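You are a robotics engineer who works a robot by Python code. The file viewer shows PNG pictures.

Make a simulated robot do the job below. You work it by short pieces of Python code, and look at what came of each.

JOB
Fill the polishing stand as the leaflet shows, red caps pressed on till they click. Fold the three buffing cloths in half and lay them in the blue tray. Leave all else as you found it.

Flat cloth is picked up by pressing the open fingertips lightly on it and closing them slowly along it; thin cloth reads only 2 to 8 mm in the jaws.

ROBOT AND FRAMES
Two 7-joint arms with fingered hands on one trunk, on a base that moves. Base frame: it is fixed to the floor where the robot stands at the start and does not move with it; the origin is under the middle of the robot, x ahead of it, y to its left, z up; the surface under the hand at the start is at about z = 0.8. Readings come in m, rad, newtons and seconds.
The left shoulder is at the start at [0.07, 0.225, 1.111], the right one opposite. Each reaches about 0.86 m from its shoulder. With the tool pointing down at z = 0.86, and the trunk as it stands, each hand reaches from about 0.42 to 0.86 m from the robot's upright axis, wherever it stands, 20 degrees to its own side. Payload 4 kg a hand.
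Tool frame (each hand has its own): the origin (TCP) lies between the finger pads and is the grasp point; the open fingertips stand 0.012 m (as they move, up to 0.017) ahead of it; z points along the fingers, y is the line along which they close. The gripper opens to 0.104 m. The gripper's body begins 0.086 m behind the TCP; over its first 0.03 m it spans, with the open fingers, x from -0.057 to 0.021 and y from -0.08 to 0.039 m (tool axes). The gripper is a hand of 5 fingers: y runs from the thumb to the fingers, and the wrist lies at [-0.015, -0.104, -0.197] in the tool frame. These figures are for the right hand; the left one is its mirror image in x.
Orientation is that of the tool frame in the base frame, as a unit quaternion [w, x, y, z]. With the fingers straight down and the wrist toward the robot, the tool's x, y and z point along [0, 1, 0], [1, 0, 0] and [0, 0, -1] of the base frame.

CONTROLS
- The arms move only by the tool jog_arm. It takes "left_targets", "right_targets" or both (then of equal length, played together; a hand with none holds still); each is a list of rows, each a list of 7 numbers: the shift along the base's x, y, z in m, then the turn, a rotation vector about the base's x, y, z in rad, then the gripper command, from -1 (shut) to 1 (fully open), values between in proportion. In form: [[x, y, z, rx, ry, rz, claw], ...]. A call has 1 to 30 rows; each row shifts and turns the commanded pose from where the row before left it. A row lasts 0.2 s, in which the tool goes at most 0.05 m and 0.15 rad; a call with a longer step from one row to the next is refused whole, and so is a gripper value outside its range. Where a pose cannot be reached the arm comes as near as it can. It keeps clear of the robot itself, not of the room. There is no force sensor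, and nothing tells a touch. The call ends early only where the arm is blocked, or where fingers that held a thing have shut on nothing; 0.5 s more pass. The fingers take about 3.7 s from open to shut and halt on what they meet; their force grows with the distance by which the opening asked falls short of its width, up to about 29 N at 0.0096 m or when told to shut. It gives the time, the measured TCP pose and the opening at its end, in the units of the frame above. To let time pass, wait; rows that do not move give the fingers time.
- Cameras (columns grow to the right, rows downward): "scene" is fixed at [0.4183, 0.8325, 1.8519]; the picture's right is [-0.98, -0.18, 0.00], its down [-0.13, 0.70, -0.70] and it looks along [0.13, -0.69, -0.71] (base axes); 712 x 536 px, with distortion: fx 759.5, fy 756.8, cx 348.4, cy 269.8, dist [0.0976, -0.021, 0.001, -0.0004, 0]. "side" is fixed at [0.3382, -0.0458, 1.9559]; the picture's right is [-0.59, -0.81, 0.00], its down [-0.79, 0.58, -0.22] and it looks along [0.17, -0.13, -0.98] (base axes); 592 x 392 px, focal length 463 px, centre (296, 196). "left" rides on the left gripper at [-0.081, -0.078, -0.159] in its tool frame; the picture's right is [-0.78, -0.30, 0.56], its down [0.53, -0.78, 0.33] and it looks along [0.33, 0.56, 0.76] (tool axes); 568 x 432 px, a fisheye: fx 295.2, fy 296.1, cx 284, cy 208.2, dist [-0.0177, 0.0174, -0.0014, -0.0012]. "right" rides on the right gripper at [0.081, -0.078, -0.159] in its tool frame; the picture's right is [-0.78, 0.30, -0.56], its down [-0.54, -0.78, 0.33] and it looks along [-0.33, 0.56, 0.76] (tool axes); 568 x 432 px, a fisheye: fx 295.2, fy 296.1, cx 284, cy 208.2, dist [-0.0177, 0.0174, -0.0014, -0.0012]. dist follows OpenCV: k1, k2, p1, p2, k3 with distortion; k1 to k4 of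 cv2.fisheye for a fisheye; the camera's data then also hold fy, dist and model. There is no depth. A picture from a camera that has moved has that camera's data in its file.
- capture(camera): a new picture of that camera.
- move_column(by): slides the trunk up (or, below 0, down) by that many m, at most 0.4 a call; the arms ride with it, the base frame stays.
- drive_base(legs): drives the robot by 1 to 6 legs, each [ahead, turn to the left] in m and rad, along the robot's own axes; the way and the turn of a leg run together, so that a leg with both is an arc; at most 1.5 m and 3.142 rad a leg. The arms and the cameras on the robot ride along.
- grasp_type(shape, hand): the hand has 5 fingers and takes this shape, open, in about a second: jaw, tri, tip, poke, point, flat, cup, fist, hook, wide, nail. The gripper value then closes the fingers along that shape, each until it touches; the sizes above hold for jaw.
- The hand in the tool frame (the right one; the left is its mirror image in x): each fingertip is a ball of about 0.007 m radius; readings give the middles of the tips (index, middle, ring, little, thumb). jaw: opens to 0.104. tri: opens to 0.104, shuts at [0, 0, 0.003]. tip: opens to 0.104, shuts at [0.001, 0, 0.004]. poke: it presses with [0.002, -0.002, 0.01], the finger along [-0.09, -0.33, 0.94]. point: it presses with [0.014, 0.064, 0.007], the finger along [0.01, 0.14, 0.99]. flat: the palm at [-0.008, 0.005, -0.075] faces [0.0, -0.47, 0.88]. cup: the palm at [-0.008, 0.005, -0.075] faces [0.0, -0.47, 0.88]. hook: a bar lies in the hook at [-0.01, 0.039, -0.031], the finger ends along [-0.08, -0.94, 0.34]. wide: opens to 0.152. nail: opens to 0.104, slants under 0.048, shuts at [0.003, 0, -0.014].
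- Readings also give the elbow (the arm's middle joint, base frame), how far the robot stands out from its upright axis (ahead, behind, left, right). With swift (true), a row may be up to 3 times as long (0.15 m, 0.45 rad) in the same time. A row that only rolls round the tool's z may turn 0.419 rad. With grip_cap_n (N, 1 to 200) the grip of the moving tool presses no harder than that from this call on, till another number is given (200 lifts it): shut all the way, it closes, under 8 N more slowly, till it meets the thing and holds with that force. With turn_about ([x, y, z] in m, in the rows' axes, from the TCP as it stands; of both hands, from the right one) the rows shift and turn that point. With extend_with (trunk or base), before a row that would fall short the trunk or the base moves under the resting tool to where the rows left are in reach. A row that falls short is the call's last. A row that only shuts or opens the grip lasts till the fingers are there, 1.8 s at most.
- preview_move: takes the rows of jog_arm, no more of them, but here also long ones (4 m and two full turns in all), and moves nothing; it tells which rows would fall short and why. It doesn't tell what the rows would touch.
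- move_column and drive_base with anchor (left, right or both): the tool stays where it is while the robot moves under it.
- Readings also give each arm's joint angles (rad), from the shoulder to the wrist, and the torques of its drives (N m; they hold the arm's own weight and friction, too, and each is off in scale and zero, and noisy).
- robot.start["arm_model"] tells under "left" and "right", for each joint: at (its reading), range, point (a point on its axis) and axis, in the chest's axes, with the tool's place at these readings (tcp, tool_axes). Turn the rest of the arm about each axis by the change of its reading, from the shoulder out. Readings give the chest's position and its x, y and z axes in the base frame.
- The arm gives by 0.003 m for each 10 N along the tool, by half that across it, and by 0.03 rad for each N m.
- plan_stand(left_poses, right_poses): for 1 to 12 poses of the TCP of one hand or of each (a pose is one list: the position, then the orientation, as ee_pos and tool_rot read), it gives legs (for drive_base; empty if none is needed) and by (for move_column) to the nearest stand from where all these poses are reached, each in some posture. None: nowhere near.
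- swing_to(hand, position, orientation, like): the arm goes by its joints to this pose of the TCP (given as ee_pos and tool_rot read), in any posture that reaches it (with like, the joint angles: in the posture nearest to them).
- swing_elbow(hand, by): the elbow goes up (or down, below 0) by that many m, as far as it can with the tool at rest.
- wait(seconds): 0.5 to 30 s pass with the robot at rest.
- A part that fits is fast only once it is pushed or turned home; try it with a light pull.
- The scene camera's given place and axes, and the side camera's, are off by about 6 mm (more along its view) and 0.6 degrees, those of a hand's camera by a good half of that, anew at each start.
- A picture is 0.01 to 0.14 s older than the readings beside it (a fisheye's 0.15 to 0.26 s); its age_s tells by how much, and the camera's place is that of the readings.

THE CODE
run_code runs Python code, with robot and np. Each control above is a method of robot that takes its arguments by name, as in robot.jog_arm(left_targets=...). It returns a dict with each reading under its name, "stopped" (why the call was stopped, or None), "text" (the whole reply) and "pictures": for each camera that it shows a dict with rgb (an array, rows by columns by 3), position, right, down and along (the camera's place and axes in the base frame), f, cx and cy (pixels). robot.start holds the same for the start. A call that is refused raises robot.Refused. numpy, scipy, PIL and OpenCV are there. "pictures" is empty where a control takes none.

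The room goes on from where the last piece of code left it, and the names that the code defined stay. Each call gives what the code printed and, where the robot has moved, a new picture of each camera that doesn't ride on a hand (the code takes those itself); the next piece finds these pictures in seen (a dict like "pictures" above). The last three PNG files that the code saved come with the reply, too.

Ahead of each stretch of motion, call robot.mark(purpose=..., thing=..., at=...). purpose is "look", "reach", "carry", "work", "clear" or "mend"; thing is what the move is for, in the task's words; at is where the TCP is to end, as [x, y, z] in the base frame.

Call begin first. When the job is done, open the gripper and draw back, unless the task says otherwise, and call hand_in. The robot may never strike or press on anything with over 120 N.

Request:
begin()

```text
The code runs in /workdir/runs/start0.
time_s: 0.0
left_ee_pos: [0.5035, 0.0464, 1.0402]
left_tool_rot: [0.0, 0.708, 0.706, 0.0]
left_width: 0.1037
left_shape: jaw
left_fingertips: [[-0.0056, 0.0586, 0.0025], [0.0113, 0.0591, 0.004], [0.0283, 0.0597, 0.0001], [0.0428, 0.0568, -0.0189], [0.0008, -0.0598, 0.0018]]
left_joint angles: [1.768, 0.492, -1.379, 1.965, 1.196, -1.691, 1.412]
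left_joint torques: [11.34, -0.99, 5.34, 0.13, -0.83, 0.37, -0.16]
left_elbow: [0.364, 0.363, 1.174]
right_ee_pos: [0.5112, -0.3508, 0.9713]
right_tool_rot: [0.0, 0.707, 0.707, 0.0]
right_width: 0.1037
right_shape: jaw
right_fingertips: [[0.006, 0.0576, 0.0025], [-0.0115, 0.0586, 0.0047], [-0.0282, 0.0591, -0.0001], [-0.043, 0.0571, -0.0189], [-0.0006, -0.0596, 0.0013]]
right_joint angles: [0.66, 0.953, -0.162, 2.04, 0.956, -1.728, 0.475]
right_joint torques: [9.97, 6.69, 5.41, 2.59, -0.42, 0.75, 0.02]
right_elbow: [0.204, -0.492, 0.97]
trunk travel left (down, up): [-0.606, 0.334]
robot x, y, heading: [-0.0014, -0.001, 0.003]
stands out: [0.59, 0.27, 0.43, 0.57]
chest position: [0.0002, -0.0001, 1.1107]
chest axes: [[1.0, 0.0, -0.0002], [0.0, 1.0, 0.0001], [0.0002, -0.0001, 1.0]]
at 0 s; pictures: scene, side
```

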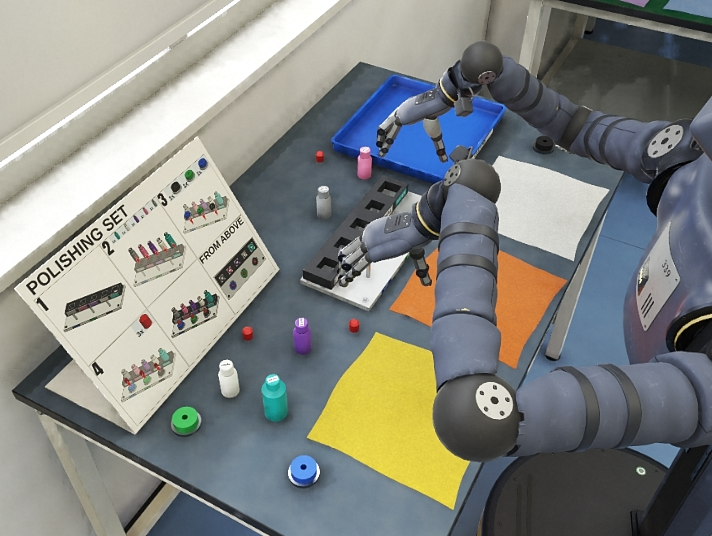

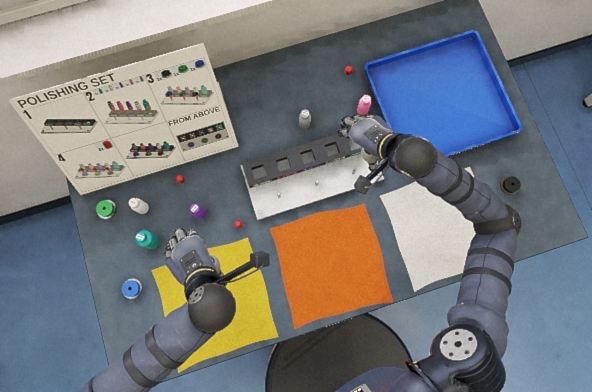

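```python
from PIL import Image
import cv2, os
print(robot.start.keys())
print(robot.start['pictures'].keys())
P={}
for c in ['scene','side','left','right']:
    r=robot.capture(camera=c)
    P[c]=r['pictures'][c]
    print(c,{k:v for k,v in P[c].items() if k!='rgb'})
    Image.fromarray(P[c]['rgb']).save(f'{c}0.png')
def crop(img,box,s,name):
    im=Image.fromarray(img).crop(box)
    im=im.resize((int(im.width*s),int(im.height*s)),Image.LANCZOS); im.save(name)
crop(P['scene']['rgb'],(0,120,300,450),4,'leaf.png')
print(robot.start['arm_model'])
print(os.getcwd())
```

```text
dict_keys(['stopped', 'text', 'time_s', 'left_ee_pos', 'left_tool_rot', 'left_width', 'left_shape', 'left_fingertips', 'left_joint angles', 'left_joint torques', 'left_elbow', 'right_ee_pos', 'right_tool_rot', 'right_width', 'right_shape', 'right_fingertips', 'right_joint angles', 'right_joint torques', 'right_elbow', 'trunk travel left (down, up)', 'robot x, y, heading', 'stands out', 'chest position', 'chest axes', 'pictures', 'arm_model'])
dict_keys(['scene', 'right', 'left', 'side'])
scene {'position': array([0.4183, 0.8325, 1.8519]), 'right': array([-0.9828, -0.1846,  0.    ]), 'down': array([-0.1317,  0.7012, -0.7007]), 'along': array([ 0.1293, -0.6886, -0.7135]), 'f': 759.5, 'cx': 348.4, 'cy': 269.8, 'fy': 756.8, 'dist': array([ 0.0976, -0.021 ,  0.001 , -0.0004,  0.    ]), 'model': 'radial', 'age_s': 0.095}
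side {'position': array([ 0.3382, -0.0458,  1.9559]), 'right': array([-0.5893, -0.8079,  0.    ]), 'down': array([-0.7888,  0.5753, -0.2165]), 'along': array([ 0.1749, -0.1276, -0.9763]), 'f': 463.4, 'cx': 296.0, 'cy': 196.0, 'age_s': 0.083}
left {'position': array([ 0.4247, -0.0349,  1.1989]), 'right': array([-0.2958, -0.7751, -0.5584]), 'down': array([-0.7763,  0.5357, -0.3323]), 'along': array([ 0.5566,  0.3352, -0.7601]), 'f': 295.2, 'cx': 284.0, 'cy': 208.2, 'fy': 296.1, 'dist': array([-0.0177,  0.0174, -0.0014, -0.0012]), 'model': 'fisheye', 'age_s': 0.202}
right {'position': array([ 0.4332, -0.2693,  1.1306]), 'right': array([ 0.2968, -0.7766,  0.5558]), 'down': array([-0.7761, -0.5352, -0.3336]), 'along': array([ 0.5565, -0.3323, -0.7615]), 'f': 295.2, 'cx': 284.0, 'cy': 208.2, 'fy': 296.1, 'dist': array([-0.0177,  0.0174, -0.0014, -0.0012]), 'model': 'fisheye', 'age_s': 0.182}
{'left': {'at': [1.76872, 0.49148, -1.37951, 1.96611, 1.19573, -1.6907, 1.41267], 'range': [[-1.15192, 2.96706], [-0.40143, 2.56563], [-2.56563, 2.56563], [0.03491, 2.51327], [-2.86234, 2.86234], [-2.00713, 2.00713], [-3.00197, 3.00197]], 'point': [[0.0698, 0.1551, 0.0001], [0.0698, 0.2251, 0.0001], [0.1554, 0.2718, 0.0172], [0.3634, 0.3635, 0.0628], [0.3877, 0.2683, 0.087], [0.3987, 0.0616, 0.1269], [0.4318, 0.0616, 0.083]], 'axis': [[0.0, -1.0, 0.0001], [-0.1967, 0.0001, 0.9805], [-0.8644, -0.4719, -0.1734], [0.2811, -0.1677, -0.9449], [-0.0519, 0.9805, -0.1894], [-0.7887, -0.1566, -0.5945], [-0.602, 0.0004, 0.7985]], 'slides': [False, False, False, False, False, False, False], 'tcp': [0.5031, 0.0466, -0.0703], 'tool_axes': [[0.0009, 1.0, 0.0002], [1.0, -0.0009, 0.0002], [0.0002, 0.0002, -1.0]]}, 'right': {'at': [0.65956, 0.95278, -0.16162, 2.03959, 0.95609, -1.72857, 0.47473], 'range':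 [[-1.15192, 2.96706], [-0.40143, 2.56563], [-2.56563, 2.56563], [0.03491, 2.51327], [-2.86234, 2.86234], [-2.00713, 2.00713], [-3.00197, 3.00197]], 'point': [[0.0698, -0.1549, 0.0001], [0.0698, -0.2249, 0.0001], [0.105, -0.3056, -0.0452], [0.2042, -0.492, -0.1409], [0.2785, -0.4609, -0.0797], [0.4065, -0.3657, 0.0581], [0.4396, -0.3657, 0.0142]], 'axis': [[0.0, -1.0, 0.0001], [-0.7902, -0.0001, -0.6128], [0.3551, -0.8151, -0.4578], [-0.3658, -0.5718, 0.7343], [0.607, 0.4515, 0.654], [0.3654, -0.8893, 0.2749], [0.6016, 0.0002, -0.7988]], 'slides': [False, False, False, False, False, False, False], 'tcp': [0.5109, -0.3507, -0.1391], 'tool_axes': [[-0.0003, 1.0, 0.0], [1.0, 0.0003, -0.0003], [-0.0003, 0.0, -1.0]]}}
/workdir/runs/start0
at 0 s; pictures: left0.png, right0.png, leaf.png
```

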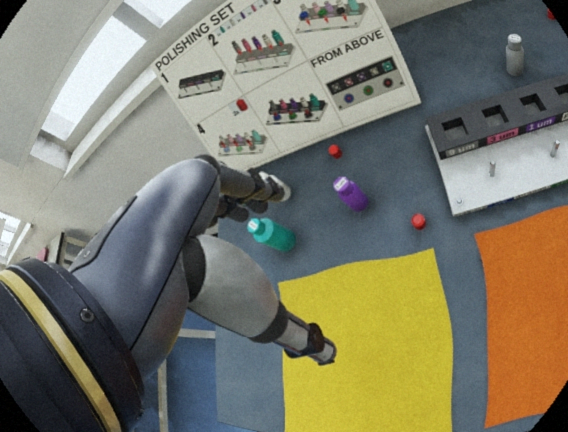

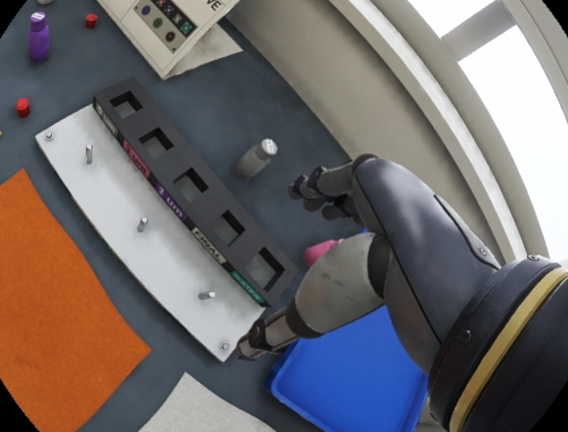

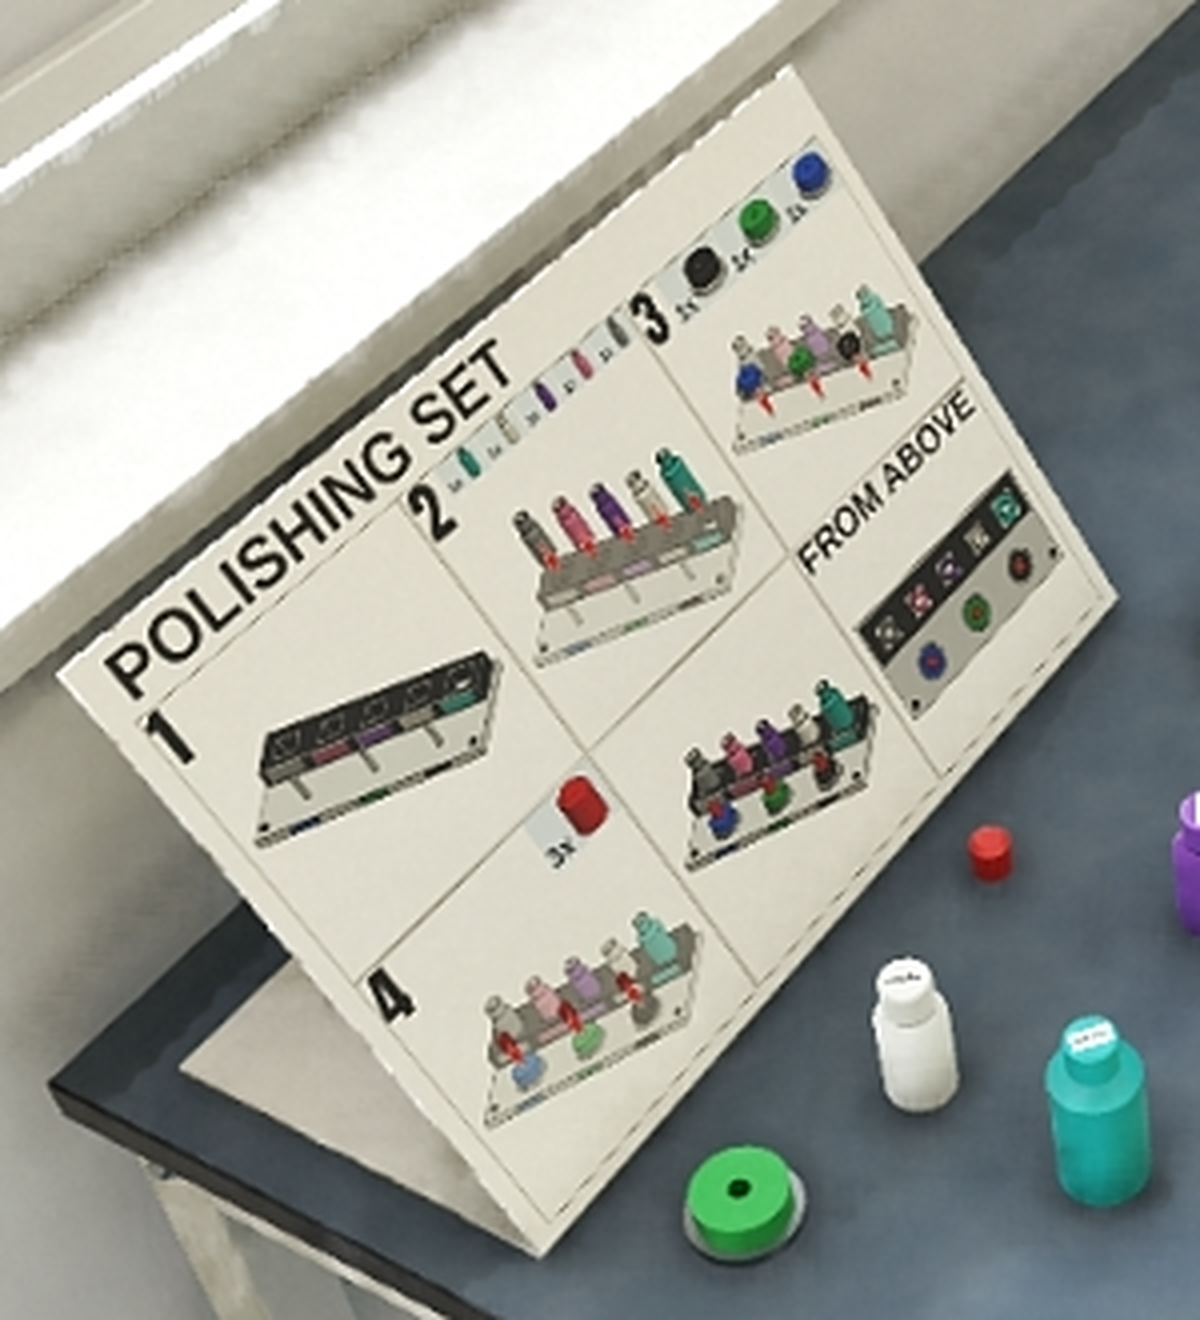

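```python
crop(P['side']['rgb'],(0,20,300,330),4,'a.png')
crop(P['side']['rgb'],(220,20,560,330),4,'b.png')
crop(P['left']['rgb'],(140,0,440,220),4,'c.png')
```

```text
at 0 s; pictures: a.png, b.png, c.png
```

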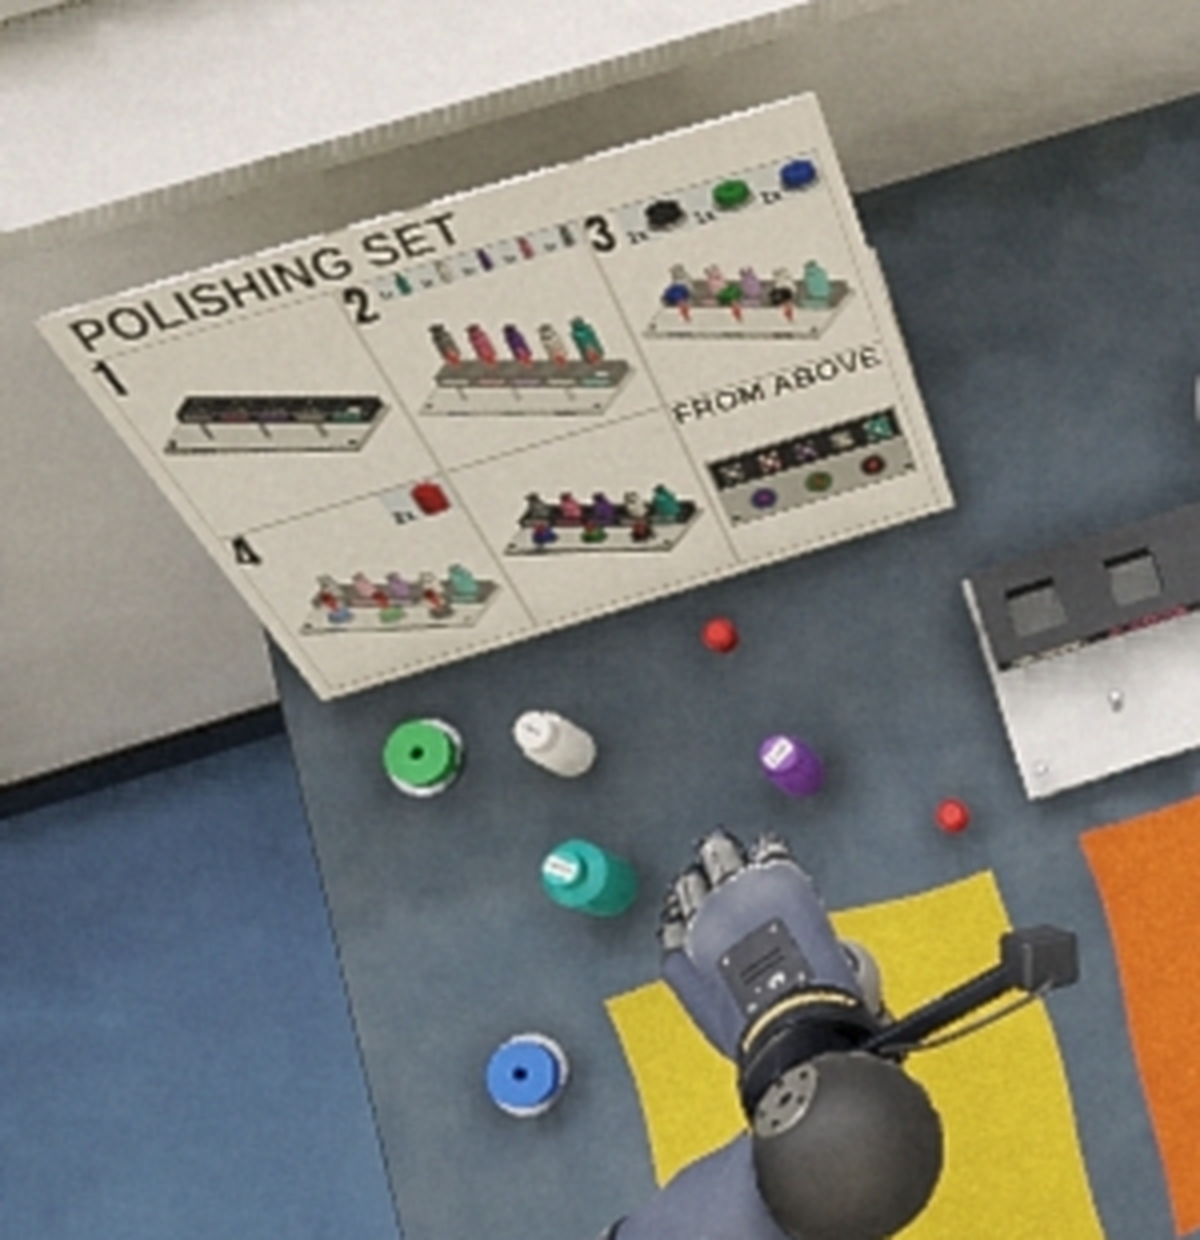

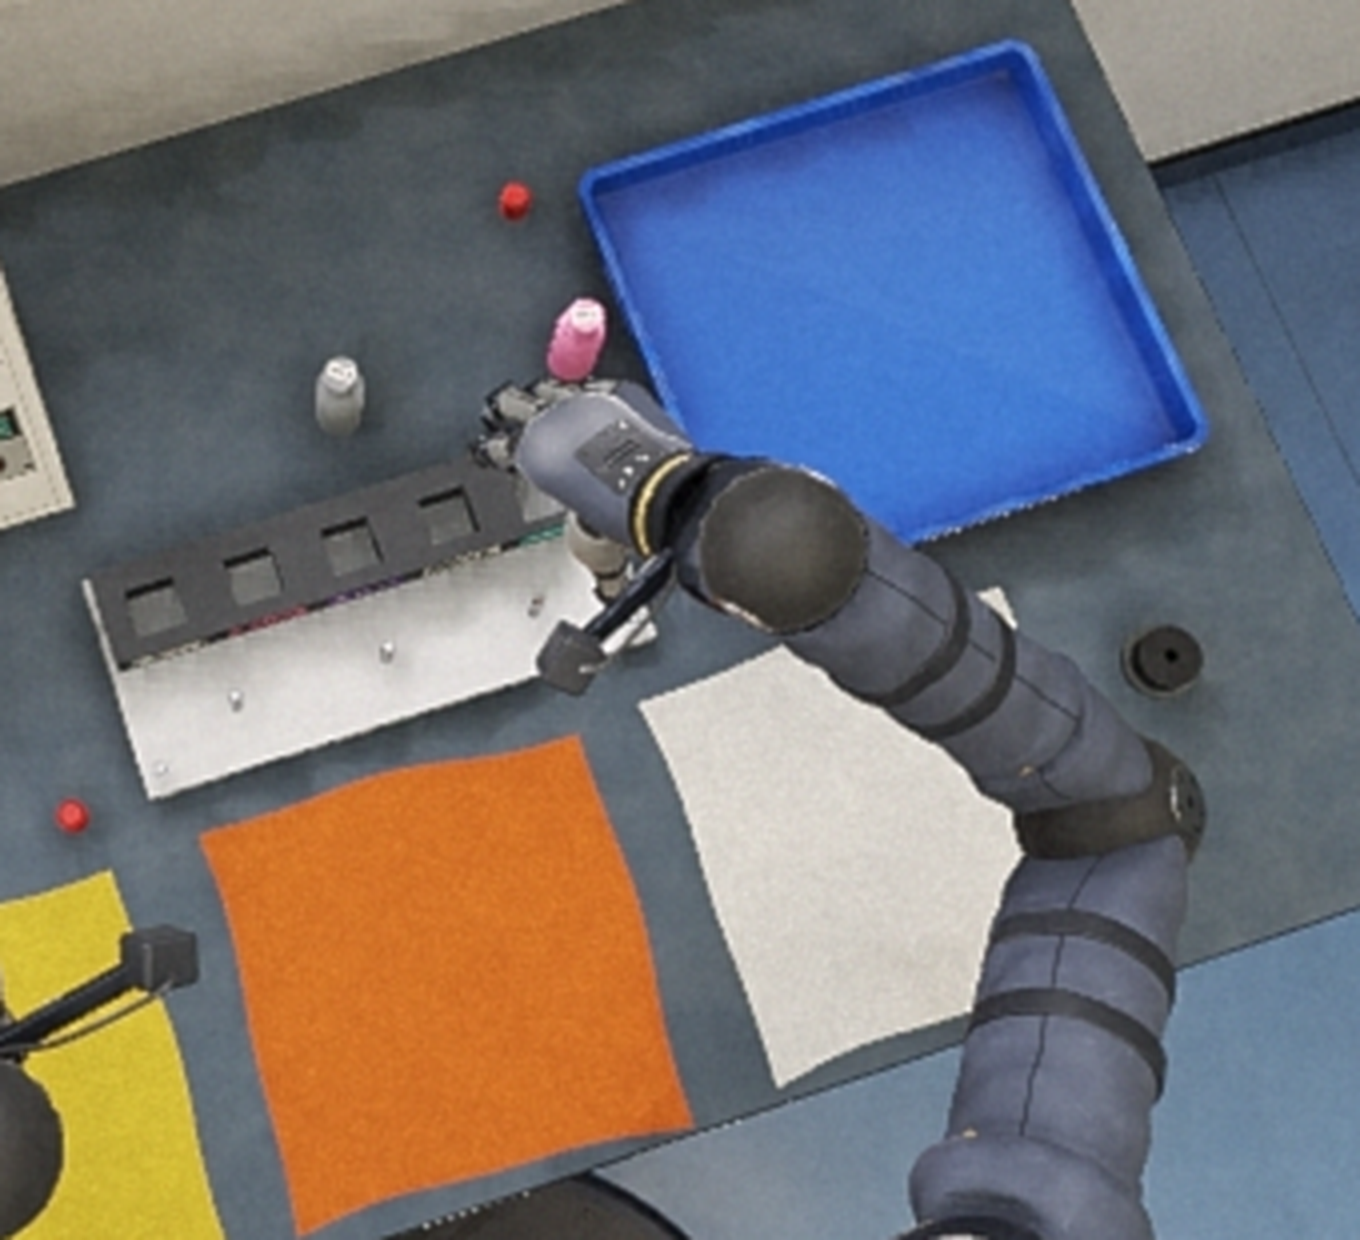

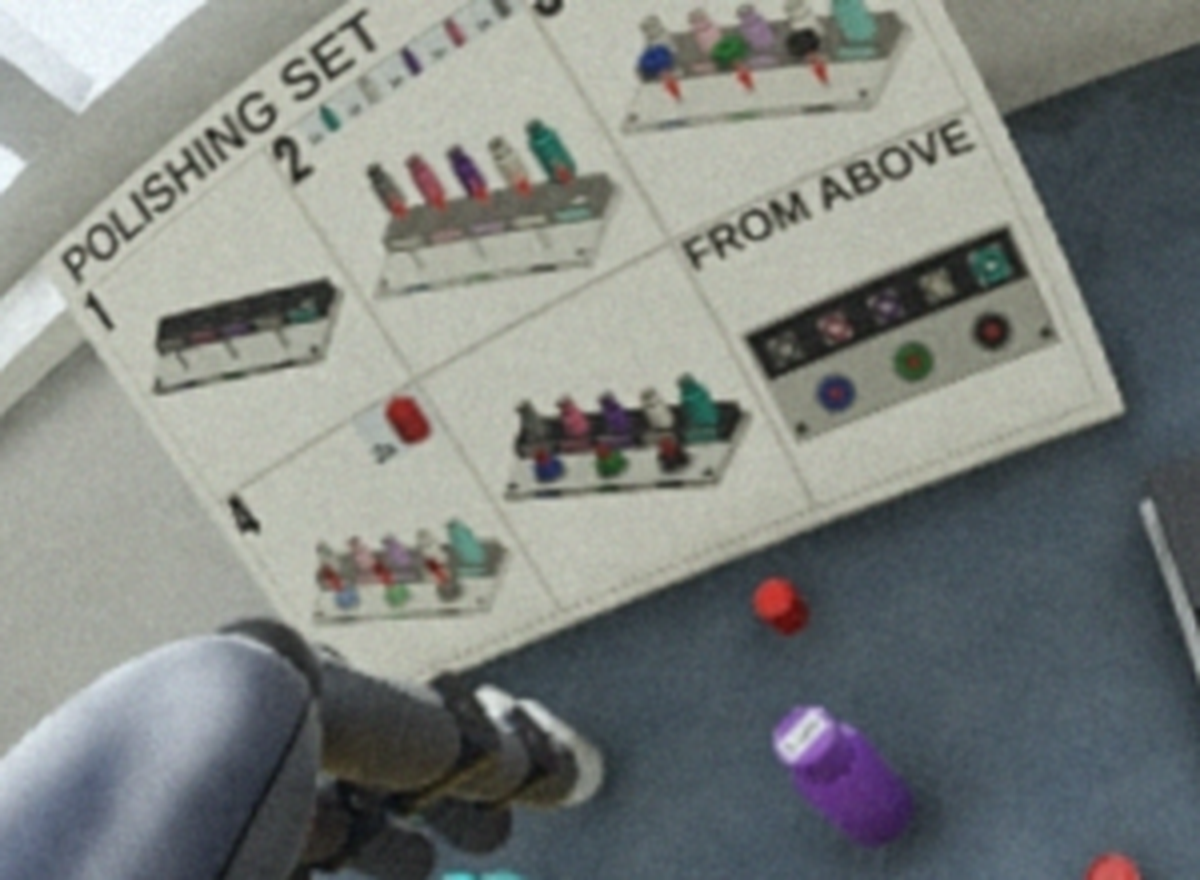

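```python
crop(P['scene']['rgb'],(150,290,400,510),5,'a.png')
crop(P['scene']['rgb'],(280,60,580,330),4,'b.png')
crop(P['right']['rgb'],(0,50,340,380),4,'c.png')
```

```text
at 0 s; pictures: a.png, b.png, c.png
```

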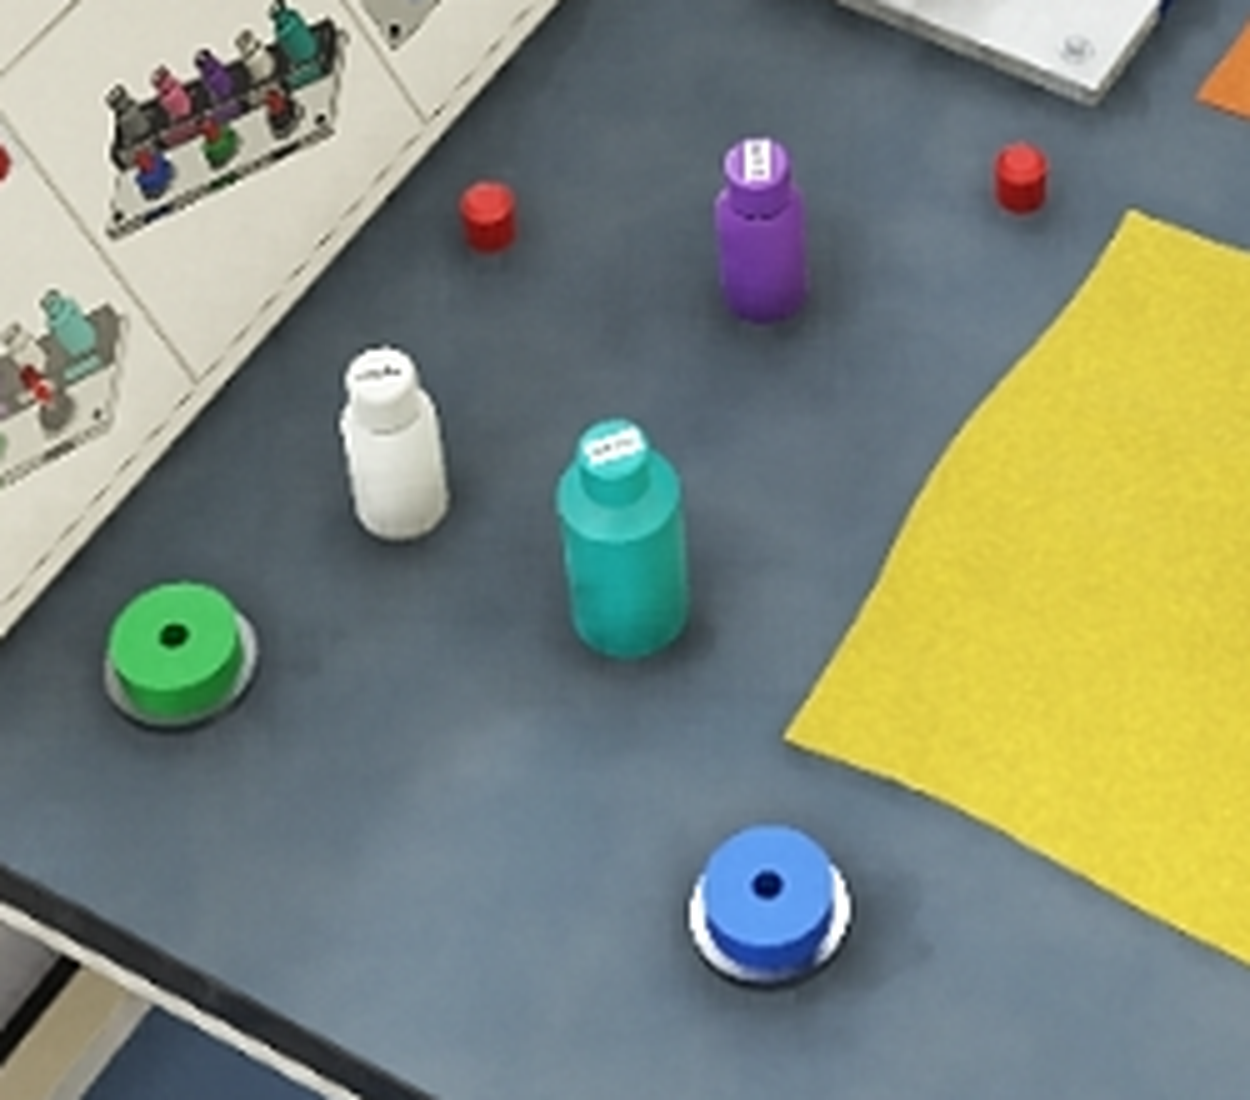

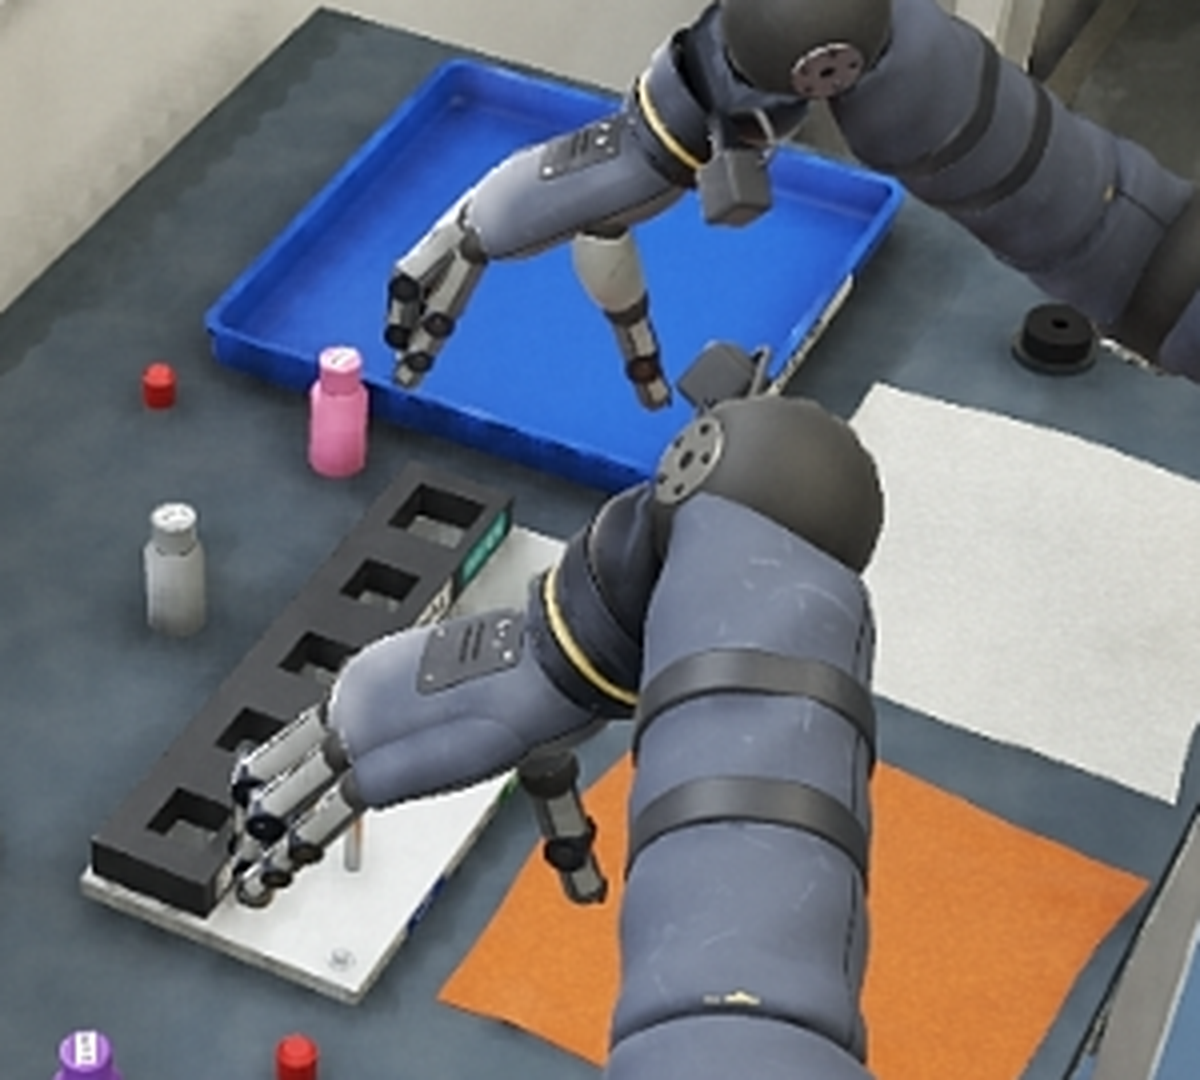

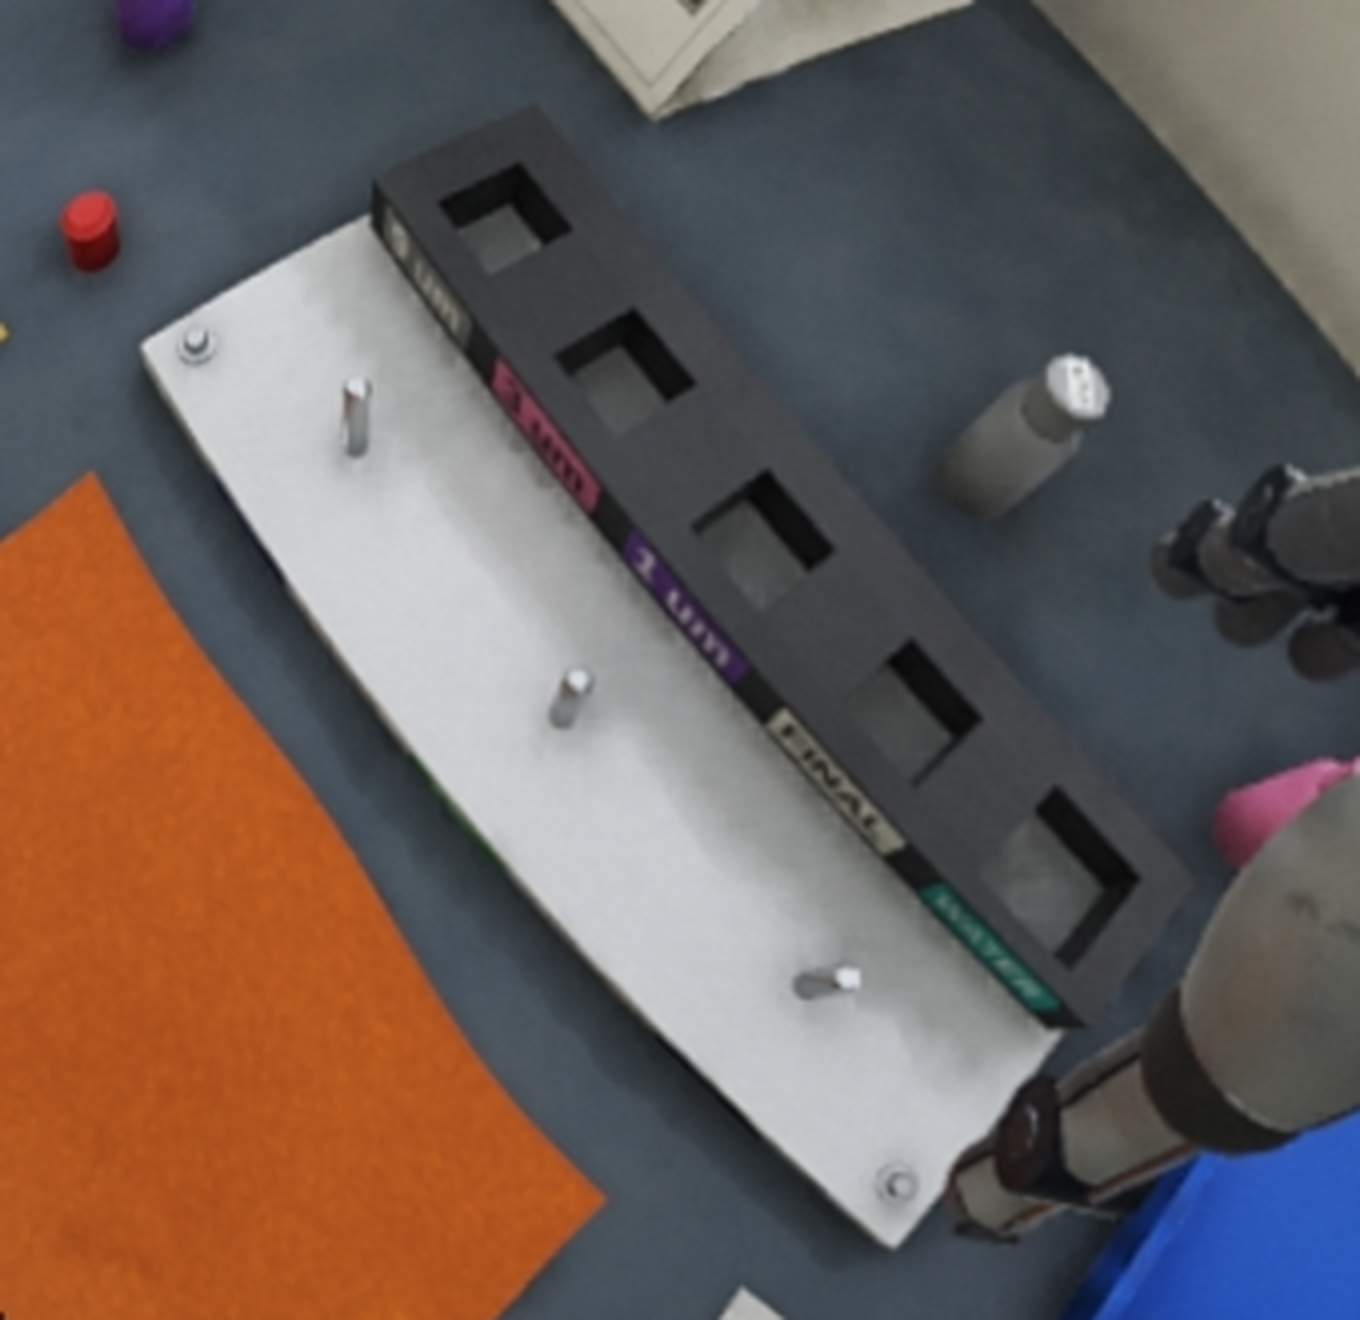

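```python
src = r'''
import numpy as np, cv2
from PIL import Image, ImageDraw
from scipy.spatial.transform import Rotation as Rot
from scipy.optimize import least_squares
np.set_printoptions(precision=4,suppress=True,linewidth=160)
def camR(p):
    R=np.array([p['right'],p['down'],p['along']],float)
    u,s,vt=np.linalg.svd(R); return u@vt
def proj(p,X):
    X=np.atleast_2d(np.array(X,float)); c=(X-p['position'])@camR(p).T
    fx=p['f']; fy=p.get('fy',fx); m=p.get('model')
    if m=='fisheye':
        r=np.hypot(c[:,0],c[:,1]); th=np.arctan2(r,c[:,2]); k=p['dist']
        td=th*(1+k[0]*th**2+k[1]*th**4+k[2]*th**6+k[3]*th**8)
        x=td*c[:,0]/np.maximum(r,1e-12); y=td*c[:,1]/np.maximum(r,1e-12)
    else:
        x=c[:,0]/c[:,2]; y=c[:,1]/c[:,2]
        if m=='radial':
            k1,k2,p1,p2,k3=p['dist']; r2=x*x+y*y; d=1+k1*r2+k2*r2**2+k3*r2**3
            x,y=x*d+2*p1*x*y+p2*(r2+2*x*x), y*d+p1*(r2+2*y*y)+2*p2*x*y
    return np.stack([fx*x+p['cx'],fy*y+p['cy']],1)
def ray(p,uv):
    uv=np.atleast_2d(np.array(uv,float))
    fx=p['f']; fy=p.get('fy',fx); m=p.get('model')
    x=(uv[:,0]-p['cx'])/fx; y=(uv[:,1]-p['cy'])/fy
    if m=='fisheye':
        td=np.hypot(x,y); th=td.copy(); k=p['dist']
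        for i in range(20): th=td/(1+k[0]*th**2+k[1]*th**4+k[2]*th**6+k[3]*th**8)
        d=np.stack([np.sin(th)*x/np.maximum(td,1e-12),np.sin(th)*y/np.maximum(td,1e-12),np.cos(th)],1)
    else:
        if m=='radial':
            k1,k2,p1,p2,k3=p['dist']; x0,y0=x.copy(),y.copy()
            for i in range(20):
                r2=x*x+y*y; dd=1+k1*r2+k2*r2**2+k3*r2**3
                x,y=(x0-2*p1*x*y-p2*(r2+2*x*x))/dd,(y0-p1*(r2+2*y*y)-2*p2*x*y)/dd
        d=np.stack([x,y,np.ones_like(x)],1); d/=np.linalg.norm(d,axis=1)[:,None]
    return d@camR(p)
def onz(p,uv,z):
    d=ray(p,uv); t=(z-p['position'][2])/d[:,2]
    r=p['position']+d*t[:,None]
    return r[0] if len(r)==1 else r
def tri(obs):
    A=np.zeros((3,3)); b=np.zeros(3)
    for p,uv in obs:
        d=ray(p,uv)[0]; M=np.eye(3)-np.outer(d,d); A+=M; b+=M@p['position']
    X=np.linalg.solve(A,b)
    return X,[np.round(proj(p,X)[0]-uv,1) for p,uv in obs]
def crop(img,box,s,name,pts=None,lines=None):
    # pixel convention: integer coordinate = pixel centre
    im=Image.fromarray(img).crop(box)
    im=im.resize((int(im.width*s),int(im.height*s)),Image.BICUBIC)
    dr=ImageDraw.Draw(im)
    T=lambda q:((q[0]+.5-box[0])*s,(q[1]+.5-box[1])*s)
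    if pts is not None:
        for q in pts:
            x,y=T(q); dr.line([x-4,y,x+4,y],fill=(0,255,0)); dr.line([x,y-4,x,y+4],fill=(0,255,0))
    if lines is not None:
        for L in lines: dr.line([T(q) for q in L],fill=(255,255,0))
    if name: im.save(name)
    return im
def uc(box,s,x,y): return np.array([box[0]+x/s-.5,box[1]+y/s-.5])
def q2R(q): return Rot.from_quat([q[1],q[2],q[3],q[0]]).as_matrix()
def R2q(R):
    q=Rot.from_matrix(R).as_quat(); return [q[3],q[0],q[1],q[2]]
'''
open('lib.py','w').write(src); exec(src)
sa=lambda x,y:uc((0,20),4,x,y); sb=lambda x,y:uc((220,20),4,x,y)
ca=lambda x,y:uc((150,290),5,x,y); cb=lambda x,y:uc((280,60),4,x,y)
rc=lambda x,y:uc((0,50),4,x,y); lc=lambda x,y:uc((140,0),4,x,y)
S,D,L,Rr=P['scene'],P['side'],P['left'],P['right']
obs={
'green':[(S,ca(174,635)),(D,sa(417,753))],
'blue':[(S,ca(767,885)),(D,sa(520,1074))],
'black':[(S,cb(1060,324)),(D,sb(1171,655))],
'white':[(S,ca(381,372)),(D,sa(535,731))],
'teal':[(S,ca(613,447)),(D,sa(561,868))],
'purple':[(S,ca(757,162)),(D,sa(777,752)),(L,lc(805,735))],
'grey':[(S,cb(174,517)),(D,sb(341,372)),(Rr,rc(1078,386))],
'pink':[(S,cb(341,357)),(D,sb(586,314))],
'cap1':[(S,ca(488,202)),(D,sa(718,632)),(L,lc(775,600))],
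'cap2':[(S,ca(1021,162)),(D,sa(952,814)),(Rr,rc(90,212))],
'cap3':[(S,cb(159,375)),(D,sb(515,196))],
'yelA':[(S,ca(1131,209)),(D,sb(110,870))],
'yelB':[(S,ca(784,739)),(D,sa(605,1001))],
'orA':[(S,cb(438,998)),(D,sb(201,835)),(Rr,rc(95,471))],
'orB':[(D,sb(580,735)),(Rr,rc(607,1198))],
'orC':[(S,cb(1148,883)),(D,sb(693,1127))],
'plateFL':[(S,cb(356,991)),(D,sb(150,797)),(Rr,rc(141,347))],
'screwL':[(S,cb(342,958)),(D,sb(162,768)),(Rr,rc(196,342))],
'pin1':[(D,sb(236,697)),(Rr,rc(357,388))],
'pin2':[(D,sb(388,649)),(Rr,rc(578,681))],
'pin3':[(D,sb(538,599)),(Rr,rc(849,977))],
'blkFL':[(S,cb(210,882)),(D,sb(119,664)),(Rr,rc(374,181))],
'blkBL':[(S,cb(92,838)),(Rr,rc(537,104))],
'whA':[(D,sb(639,706)),(Rr,rc(744,1288))],
'whB':[(S,cb(876,382)),(D,sb(999,587))],
'whD':[(S,cb(1176,802)),(D,sb(779,1087))],
'trayA':[(S,cb(208,322)),(D,sb(583,180))],
'trayB':[(S,cb(452,60)),(D,sb(1023,42))],
'trayC':[(S,cb(903,186)),(D,sb(1205,442))],
}
for k,o in obs.items():
    X,e=tri(o); print(k,X,e)
```

```text
green [0.7985 0.2101 0.8254] [array([0.3, 0.1]), array([-0.1, -0.1])]
blue [0.5943 0.2617 0.8241] [array([0.4, 0.1]), array([-0.2, -0.2])]
black [ 0.245  -0.6575  0.8152] [array([-0.5, -0.1]), array([0.2, 0.3])]
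white [0.7482 0.135  0.8761] [array([0.4, 0.1]), array([-0.2, -0.2])]
teal [0.6637 0.1624 0.8937] [array([0.2, 0.1]), array([-0.1, -0.1])]
purple [0.6521 0.0223 0.8673] [array([0.2, 1.3]), array([ 2. , -0.1]), array([-2.9, -1.3])]
grey [ 0.6909 -0.3329  0.8693] [array([-0.7,  0. ]), array([0.9, 0.3]), array([-0.4, -0.9])]
pink [ 0.6305 -0.4777  0.8727] [array([-0.8, -0.3]), array([0.4, 0.6])]
cap1 [0.7547 0.0134 0.8132] [array([-0. ,  1.3]), array([1.9, 0. ]), array([-2.3, -1.2])]
cap2 [ 0.5712 -0.037   0.8188] [array([0.4, 0.4]), array([0.3, 0.2]), array([ 0.8, -1.1])]
cap3 [ 0.7391 -0.5123  0.8206] [array([-0.8, -0.4]), array([0.4, 0.7])]
yelA [ 0.5318 -0.0357  0.8042] [array([-0.1, -0. ]), array([0., 0.])]
yelB [0.6044 0.2012 0.8067] [array([0., 0.]), array([-0., -0.])]
orA [ 0.5157 -0.0947  0.8015] [array([0.3, 0.3]), array([0.3, 0.3]), array([ 0.9, -1.3])]
orB [ 0.4249 -0.3231  0.82  ] [array([ 0.6, -0.1]), array([-0.9, -1.2])]
orC [ 0.1954 -0.2326  0.7994] [array([0.4, 0.1]), array([-0.2, -0.3])]
plateFL [ 0.552  -0.0829  0.811 ] [array([0.4, 0.6]), array([0.6, 0.4]), array([ 1.3, -2. ])]
screwL [ 0.5618 -0.0989  0.8149] [array([0.2, 0.3]), array([0.5, 0.5]), array([ 1.2, -1.5])]
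pin1 [ 0.5677 -0.1598  0.8391] [array([0. , 0.3]), array([ 0.6, -0.3])]
pin2 [ 0.5396 -0.2565  0.8264] [array([-0. ,  0.1]), array([ 0.2, -0.1])]
pin3 [ 0.513  -0.3621  0.8034] [array([ 1.1, -0.5]), array([-2.1, -1.6])]
blkFL [ 0.6272 -0.1143  0.8371] [array([-0.1,  0.4]), array([0.5, 0.4]), array([ 0.8, -1. ])]
blkBL [ 0.6867 -0.133   0.8367] [array([0.2, 0.2]), array([ 0.4, -0.3])]
whA [ 0.4177 -0.3597  0.8376] [array([ 0.4, -0.5]), array([-1.5, -0.2])]
whB [ 0.3433 -0.6063  0.7995] [array([-0.5, -0.1]), array([0.3, 0.4])]
whD [ 0.1825 -0.2897  0.8007] [array([0., 0.]), array([-0., -0.])]
trayA [ 0.7184 -0.5514  0.8314] [array([-0.6, -0.3]), array([0.3, 0.5])]
trayB [ 0.6245 -0.8571  0.8269] [array([-0.7, -0.3]), array([0.3, 0.6])]
trayC [ 0.3393 -0.7633  0.8277] [array([-0.3, -0.1]), array([0.1, 0.2])]
at 0 s; pictures: none, as the robot has not moved
```

```python
# rough stand shape from right cam
pts={'blkFL':(374,181),'blkBL':(537,104),'blkBR':(1192,882),'blkFR':(1086,1025),
'p1a':(439,203),'p1b':(523,162),'p1c':(572,229),'p1d':(488,276),
'p2a':(554,357),'p2b':(635,308),'p2c':(697,383),'p2d':(617,438),
'p3a':(692,527),'p3b':(768,469),'p3c':(835,549),'p3d':(762,612),
'p4b':(912,638),'p4c':(983,717),'p4d':(915,786),
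'p5b':(1057,786),'p5c':(1141,878),'p5d':(1069,969)}
W={k:onz(Rr,rc(*v),0.836) for k,v in pts.items()}
d=W['blkFR']-W['blkFL']; psi=np.arctan2(d[1],d[0])+np.pi/2; print(np.degrees(psi))
A=np.array([np.cos(psi),np.sin(psi),0]); B=np.array([-np.sin(psi),np.cos(psi),0])
O=(W['blkFR']+W['blkFL'])/2; print(O)
for k,v in W.items(): print(k,v,round((v-O)@A,4),round((v-O)@B,4))
for k,v,z in [('plFL',(141,347),.81),('plFR',(893,1248),.81),('scrL',(196,346),.81),('scrR',(896,1184),.81),('pin1b',(355,446),.81),('pin2b',(563,716),.81),('pin3b',(806,987),.81),('pin1',(357,388),.84),('pin2',(578,681),.84),('pin3',(849,977),.84),('blkbot',(372,222),.81),('blkbotR',(1050,1026),.81)]:
    w=onz(Rr,rc(*v),z); print(k,w,round((w-O)@A,4),round((w-O)@B,4))
# leaflet
for k,o in {'BL':[(S,uc((0,120),4,541,1257)),(D,sa(326,699))],'BR':[(S,uc((0,120),4,1120,598)),(D,sa(955,506))],'TL':[(S,uc((0,120),4,56,675)),(D,sa(35,318))],'TR':[(S,uc((0,120),4,790,64)),(D,sa(814,91))]}.items(): print(k,*tri(o))
print('table edge',onz(D,[(177,374),(587,237)],0.8),onz(D,[(118,392-30),(67,178)],0.8))
print(onz(S,[(14,391),(361,62),(452,532),(622,178)],0.8))
```

```text
-18.148815772244312
[ 0.5749 -0.2702  0.836 ]
blkFL [ 0.626  -0.1141  0.836 ] -0.0 0.1643
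blkBL [ 0.6865 -0.1327  0.836 ] 0.0632 0.1654
blkBR [ 0.5814 -0.4454  0.836 ] 0.0608 -0.1644
blkFR [ 0.5237 -0.4263  0.836 ] -0.0 -0.1643
p1a [ 0.6329 -0.1358  0.836 ] 0.0133 0.1458
p1b [ 0.6636 -0.1455  0.836 ] 0.0455 0.1461
p1c [ 0.653  -0.1743  0.836 ] 0.0444 0.1154
p1d [ 0.6218 -0.1651  0.836 ] 0.0119 0.1144
p2a [ 0.6121 -0.1979  0.836 ] 0.0129 0.0803
p2b [ 0.6421 -0.2072  0.836 ] 0.0443 0.0808
p2c [ 0.6326 -0.2369  0.836 ] 0.0445 0.0496
p2d [ 0.602  -0.2279  0.836 ] 0.0126 0.0487
p3a [ 0.592  -0.2603  0.836 ] 0.0132 0.0147
p3b [ 0.6219 -0.2694  0.836 ] 0.0444 0.0154
p3c [ 0.6121 -0.2987  0.836 ] 0.0442 -0.0155
p3d [ 0.582  -0.2898  0.836 ] 0.0129 -0.0164
p4b [ 0.6014 -0.3313  0.836 ] 0.0443 -0.0498
p4c [ 0.5921 -0.3609  0.836 ] 0.0446 -0.0809
p4d [ 0.562  -0.3509  0.836 ] 0.0129 -0.0807
p5b [ 0.5857 -0.3908  0.836 ] 0.0478 -0.1112
p5c [ 0.5737 -0.4276  0.836 ] 0.0479 -0.15
p5d [ 0.5366 -0.415   0.836 ] 0.0088 -0.1495
plFL [ 0.5494 -0.0829  0.81  ] -0.0825 0.17
plFR [ 0.4438 -0.406   0.81  ] -0.0823 -0.1699
scrL [ 0.5603 -0.0974  0.81  ] -0.0676 0.1597
scrR [ 0.4616 -0.3998  0.81  ] -0.0672 -0.1584
pin1b [ 0.5651 -0.1604  0.81  ] -0.0434 0.1013
pin2b [ 0.534  -0.2571  0.81  ] -0.0429 -0.0003
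pin3b [ 0.5023 -0.3529  0.81  ] -0.0432 -0.1012
pin1 [ 0.5666 -0.1599  0.84  ] -0.0422 0.1022
pin2 [ 0.5346 -0.2569  0.84  ] -0.0424 0.0001
pin3 [ 0.5036 -0.3545  0.84  ] -0.0414 -0.1023
blkbot [ 0.6299 -0.1116  0.81  ] 0.0029 0.1679
blkbotR [ 0.5261 -0.4284  0.81  ] 0.0029 -0.1655
BL [0.8704 0.2429 0.8071] [array([0.4, 0.2]), array([-0.2, -0.2])]
BR [ 0.7391 -0.1529  0.808 ] [array([-0.3, -0.1]), array([0.1, 0.2])]
TL [1.0116 0.1963 1.0674] [array([-0.2, -0.1]), array([0.1, 0.1])]
TR [ 0.8811 -0.1991  1.0682] [array([-0.7, -0.4]), array([0.4, 0.6])]
table edge [[ 0.3636  0.2825  0.8   ]
 [ 0.0306 -0.724   0.8   ]] [[0.4684 0.3807 0.8   ]
 [0.9314 0.2519 0.8   ]]
[[ 1.0989  0.1949  0.8   ]
 [ 0.7184 -0.9458  0.8   ]
 [ 0.3653  0.3095  0.8   ]
 [ 0.0766 -0.5685  0.8   ]]
at 0 s; pictures: none, as the robot has not moved
```

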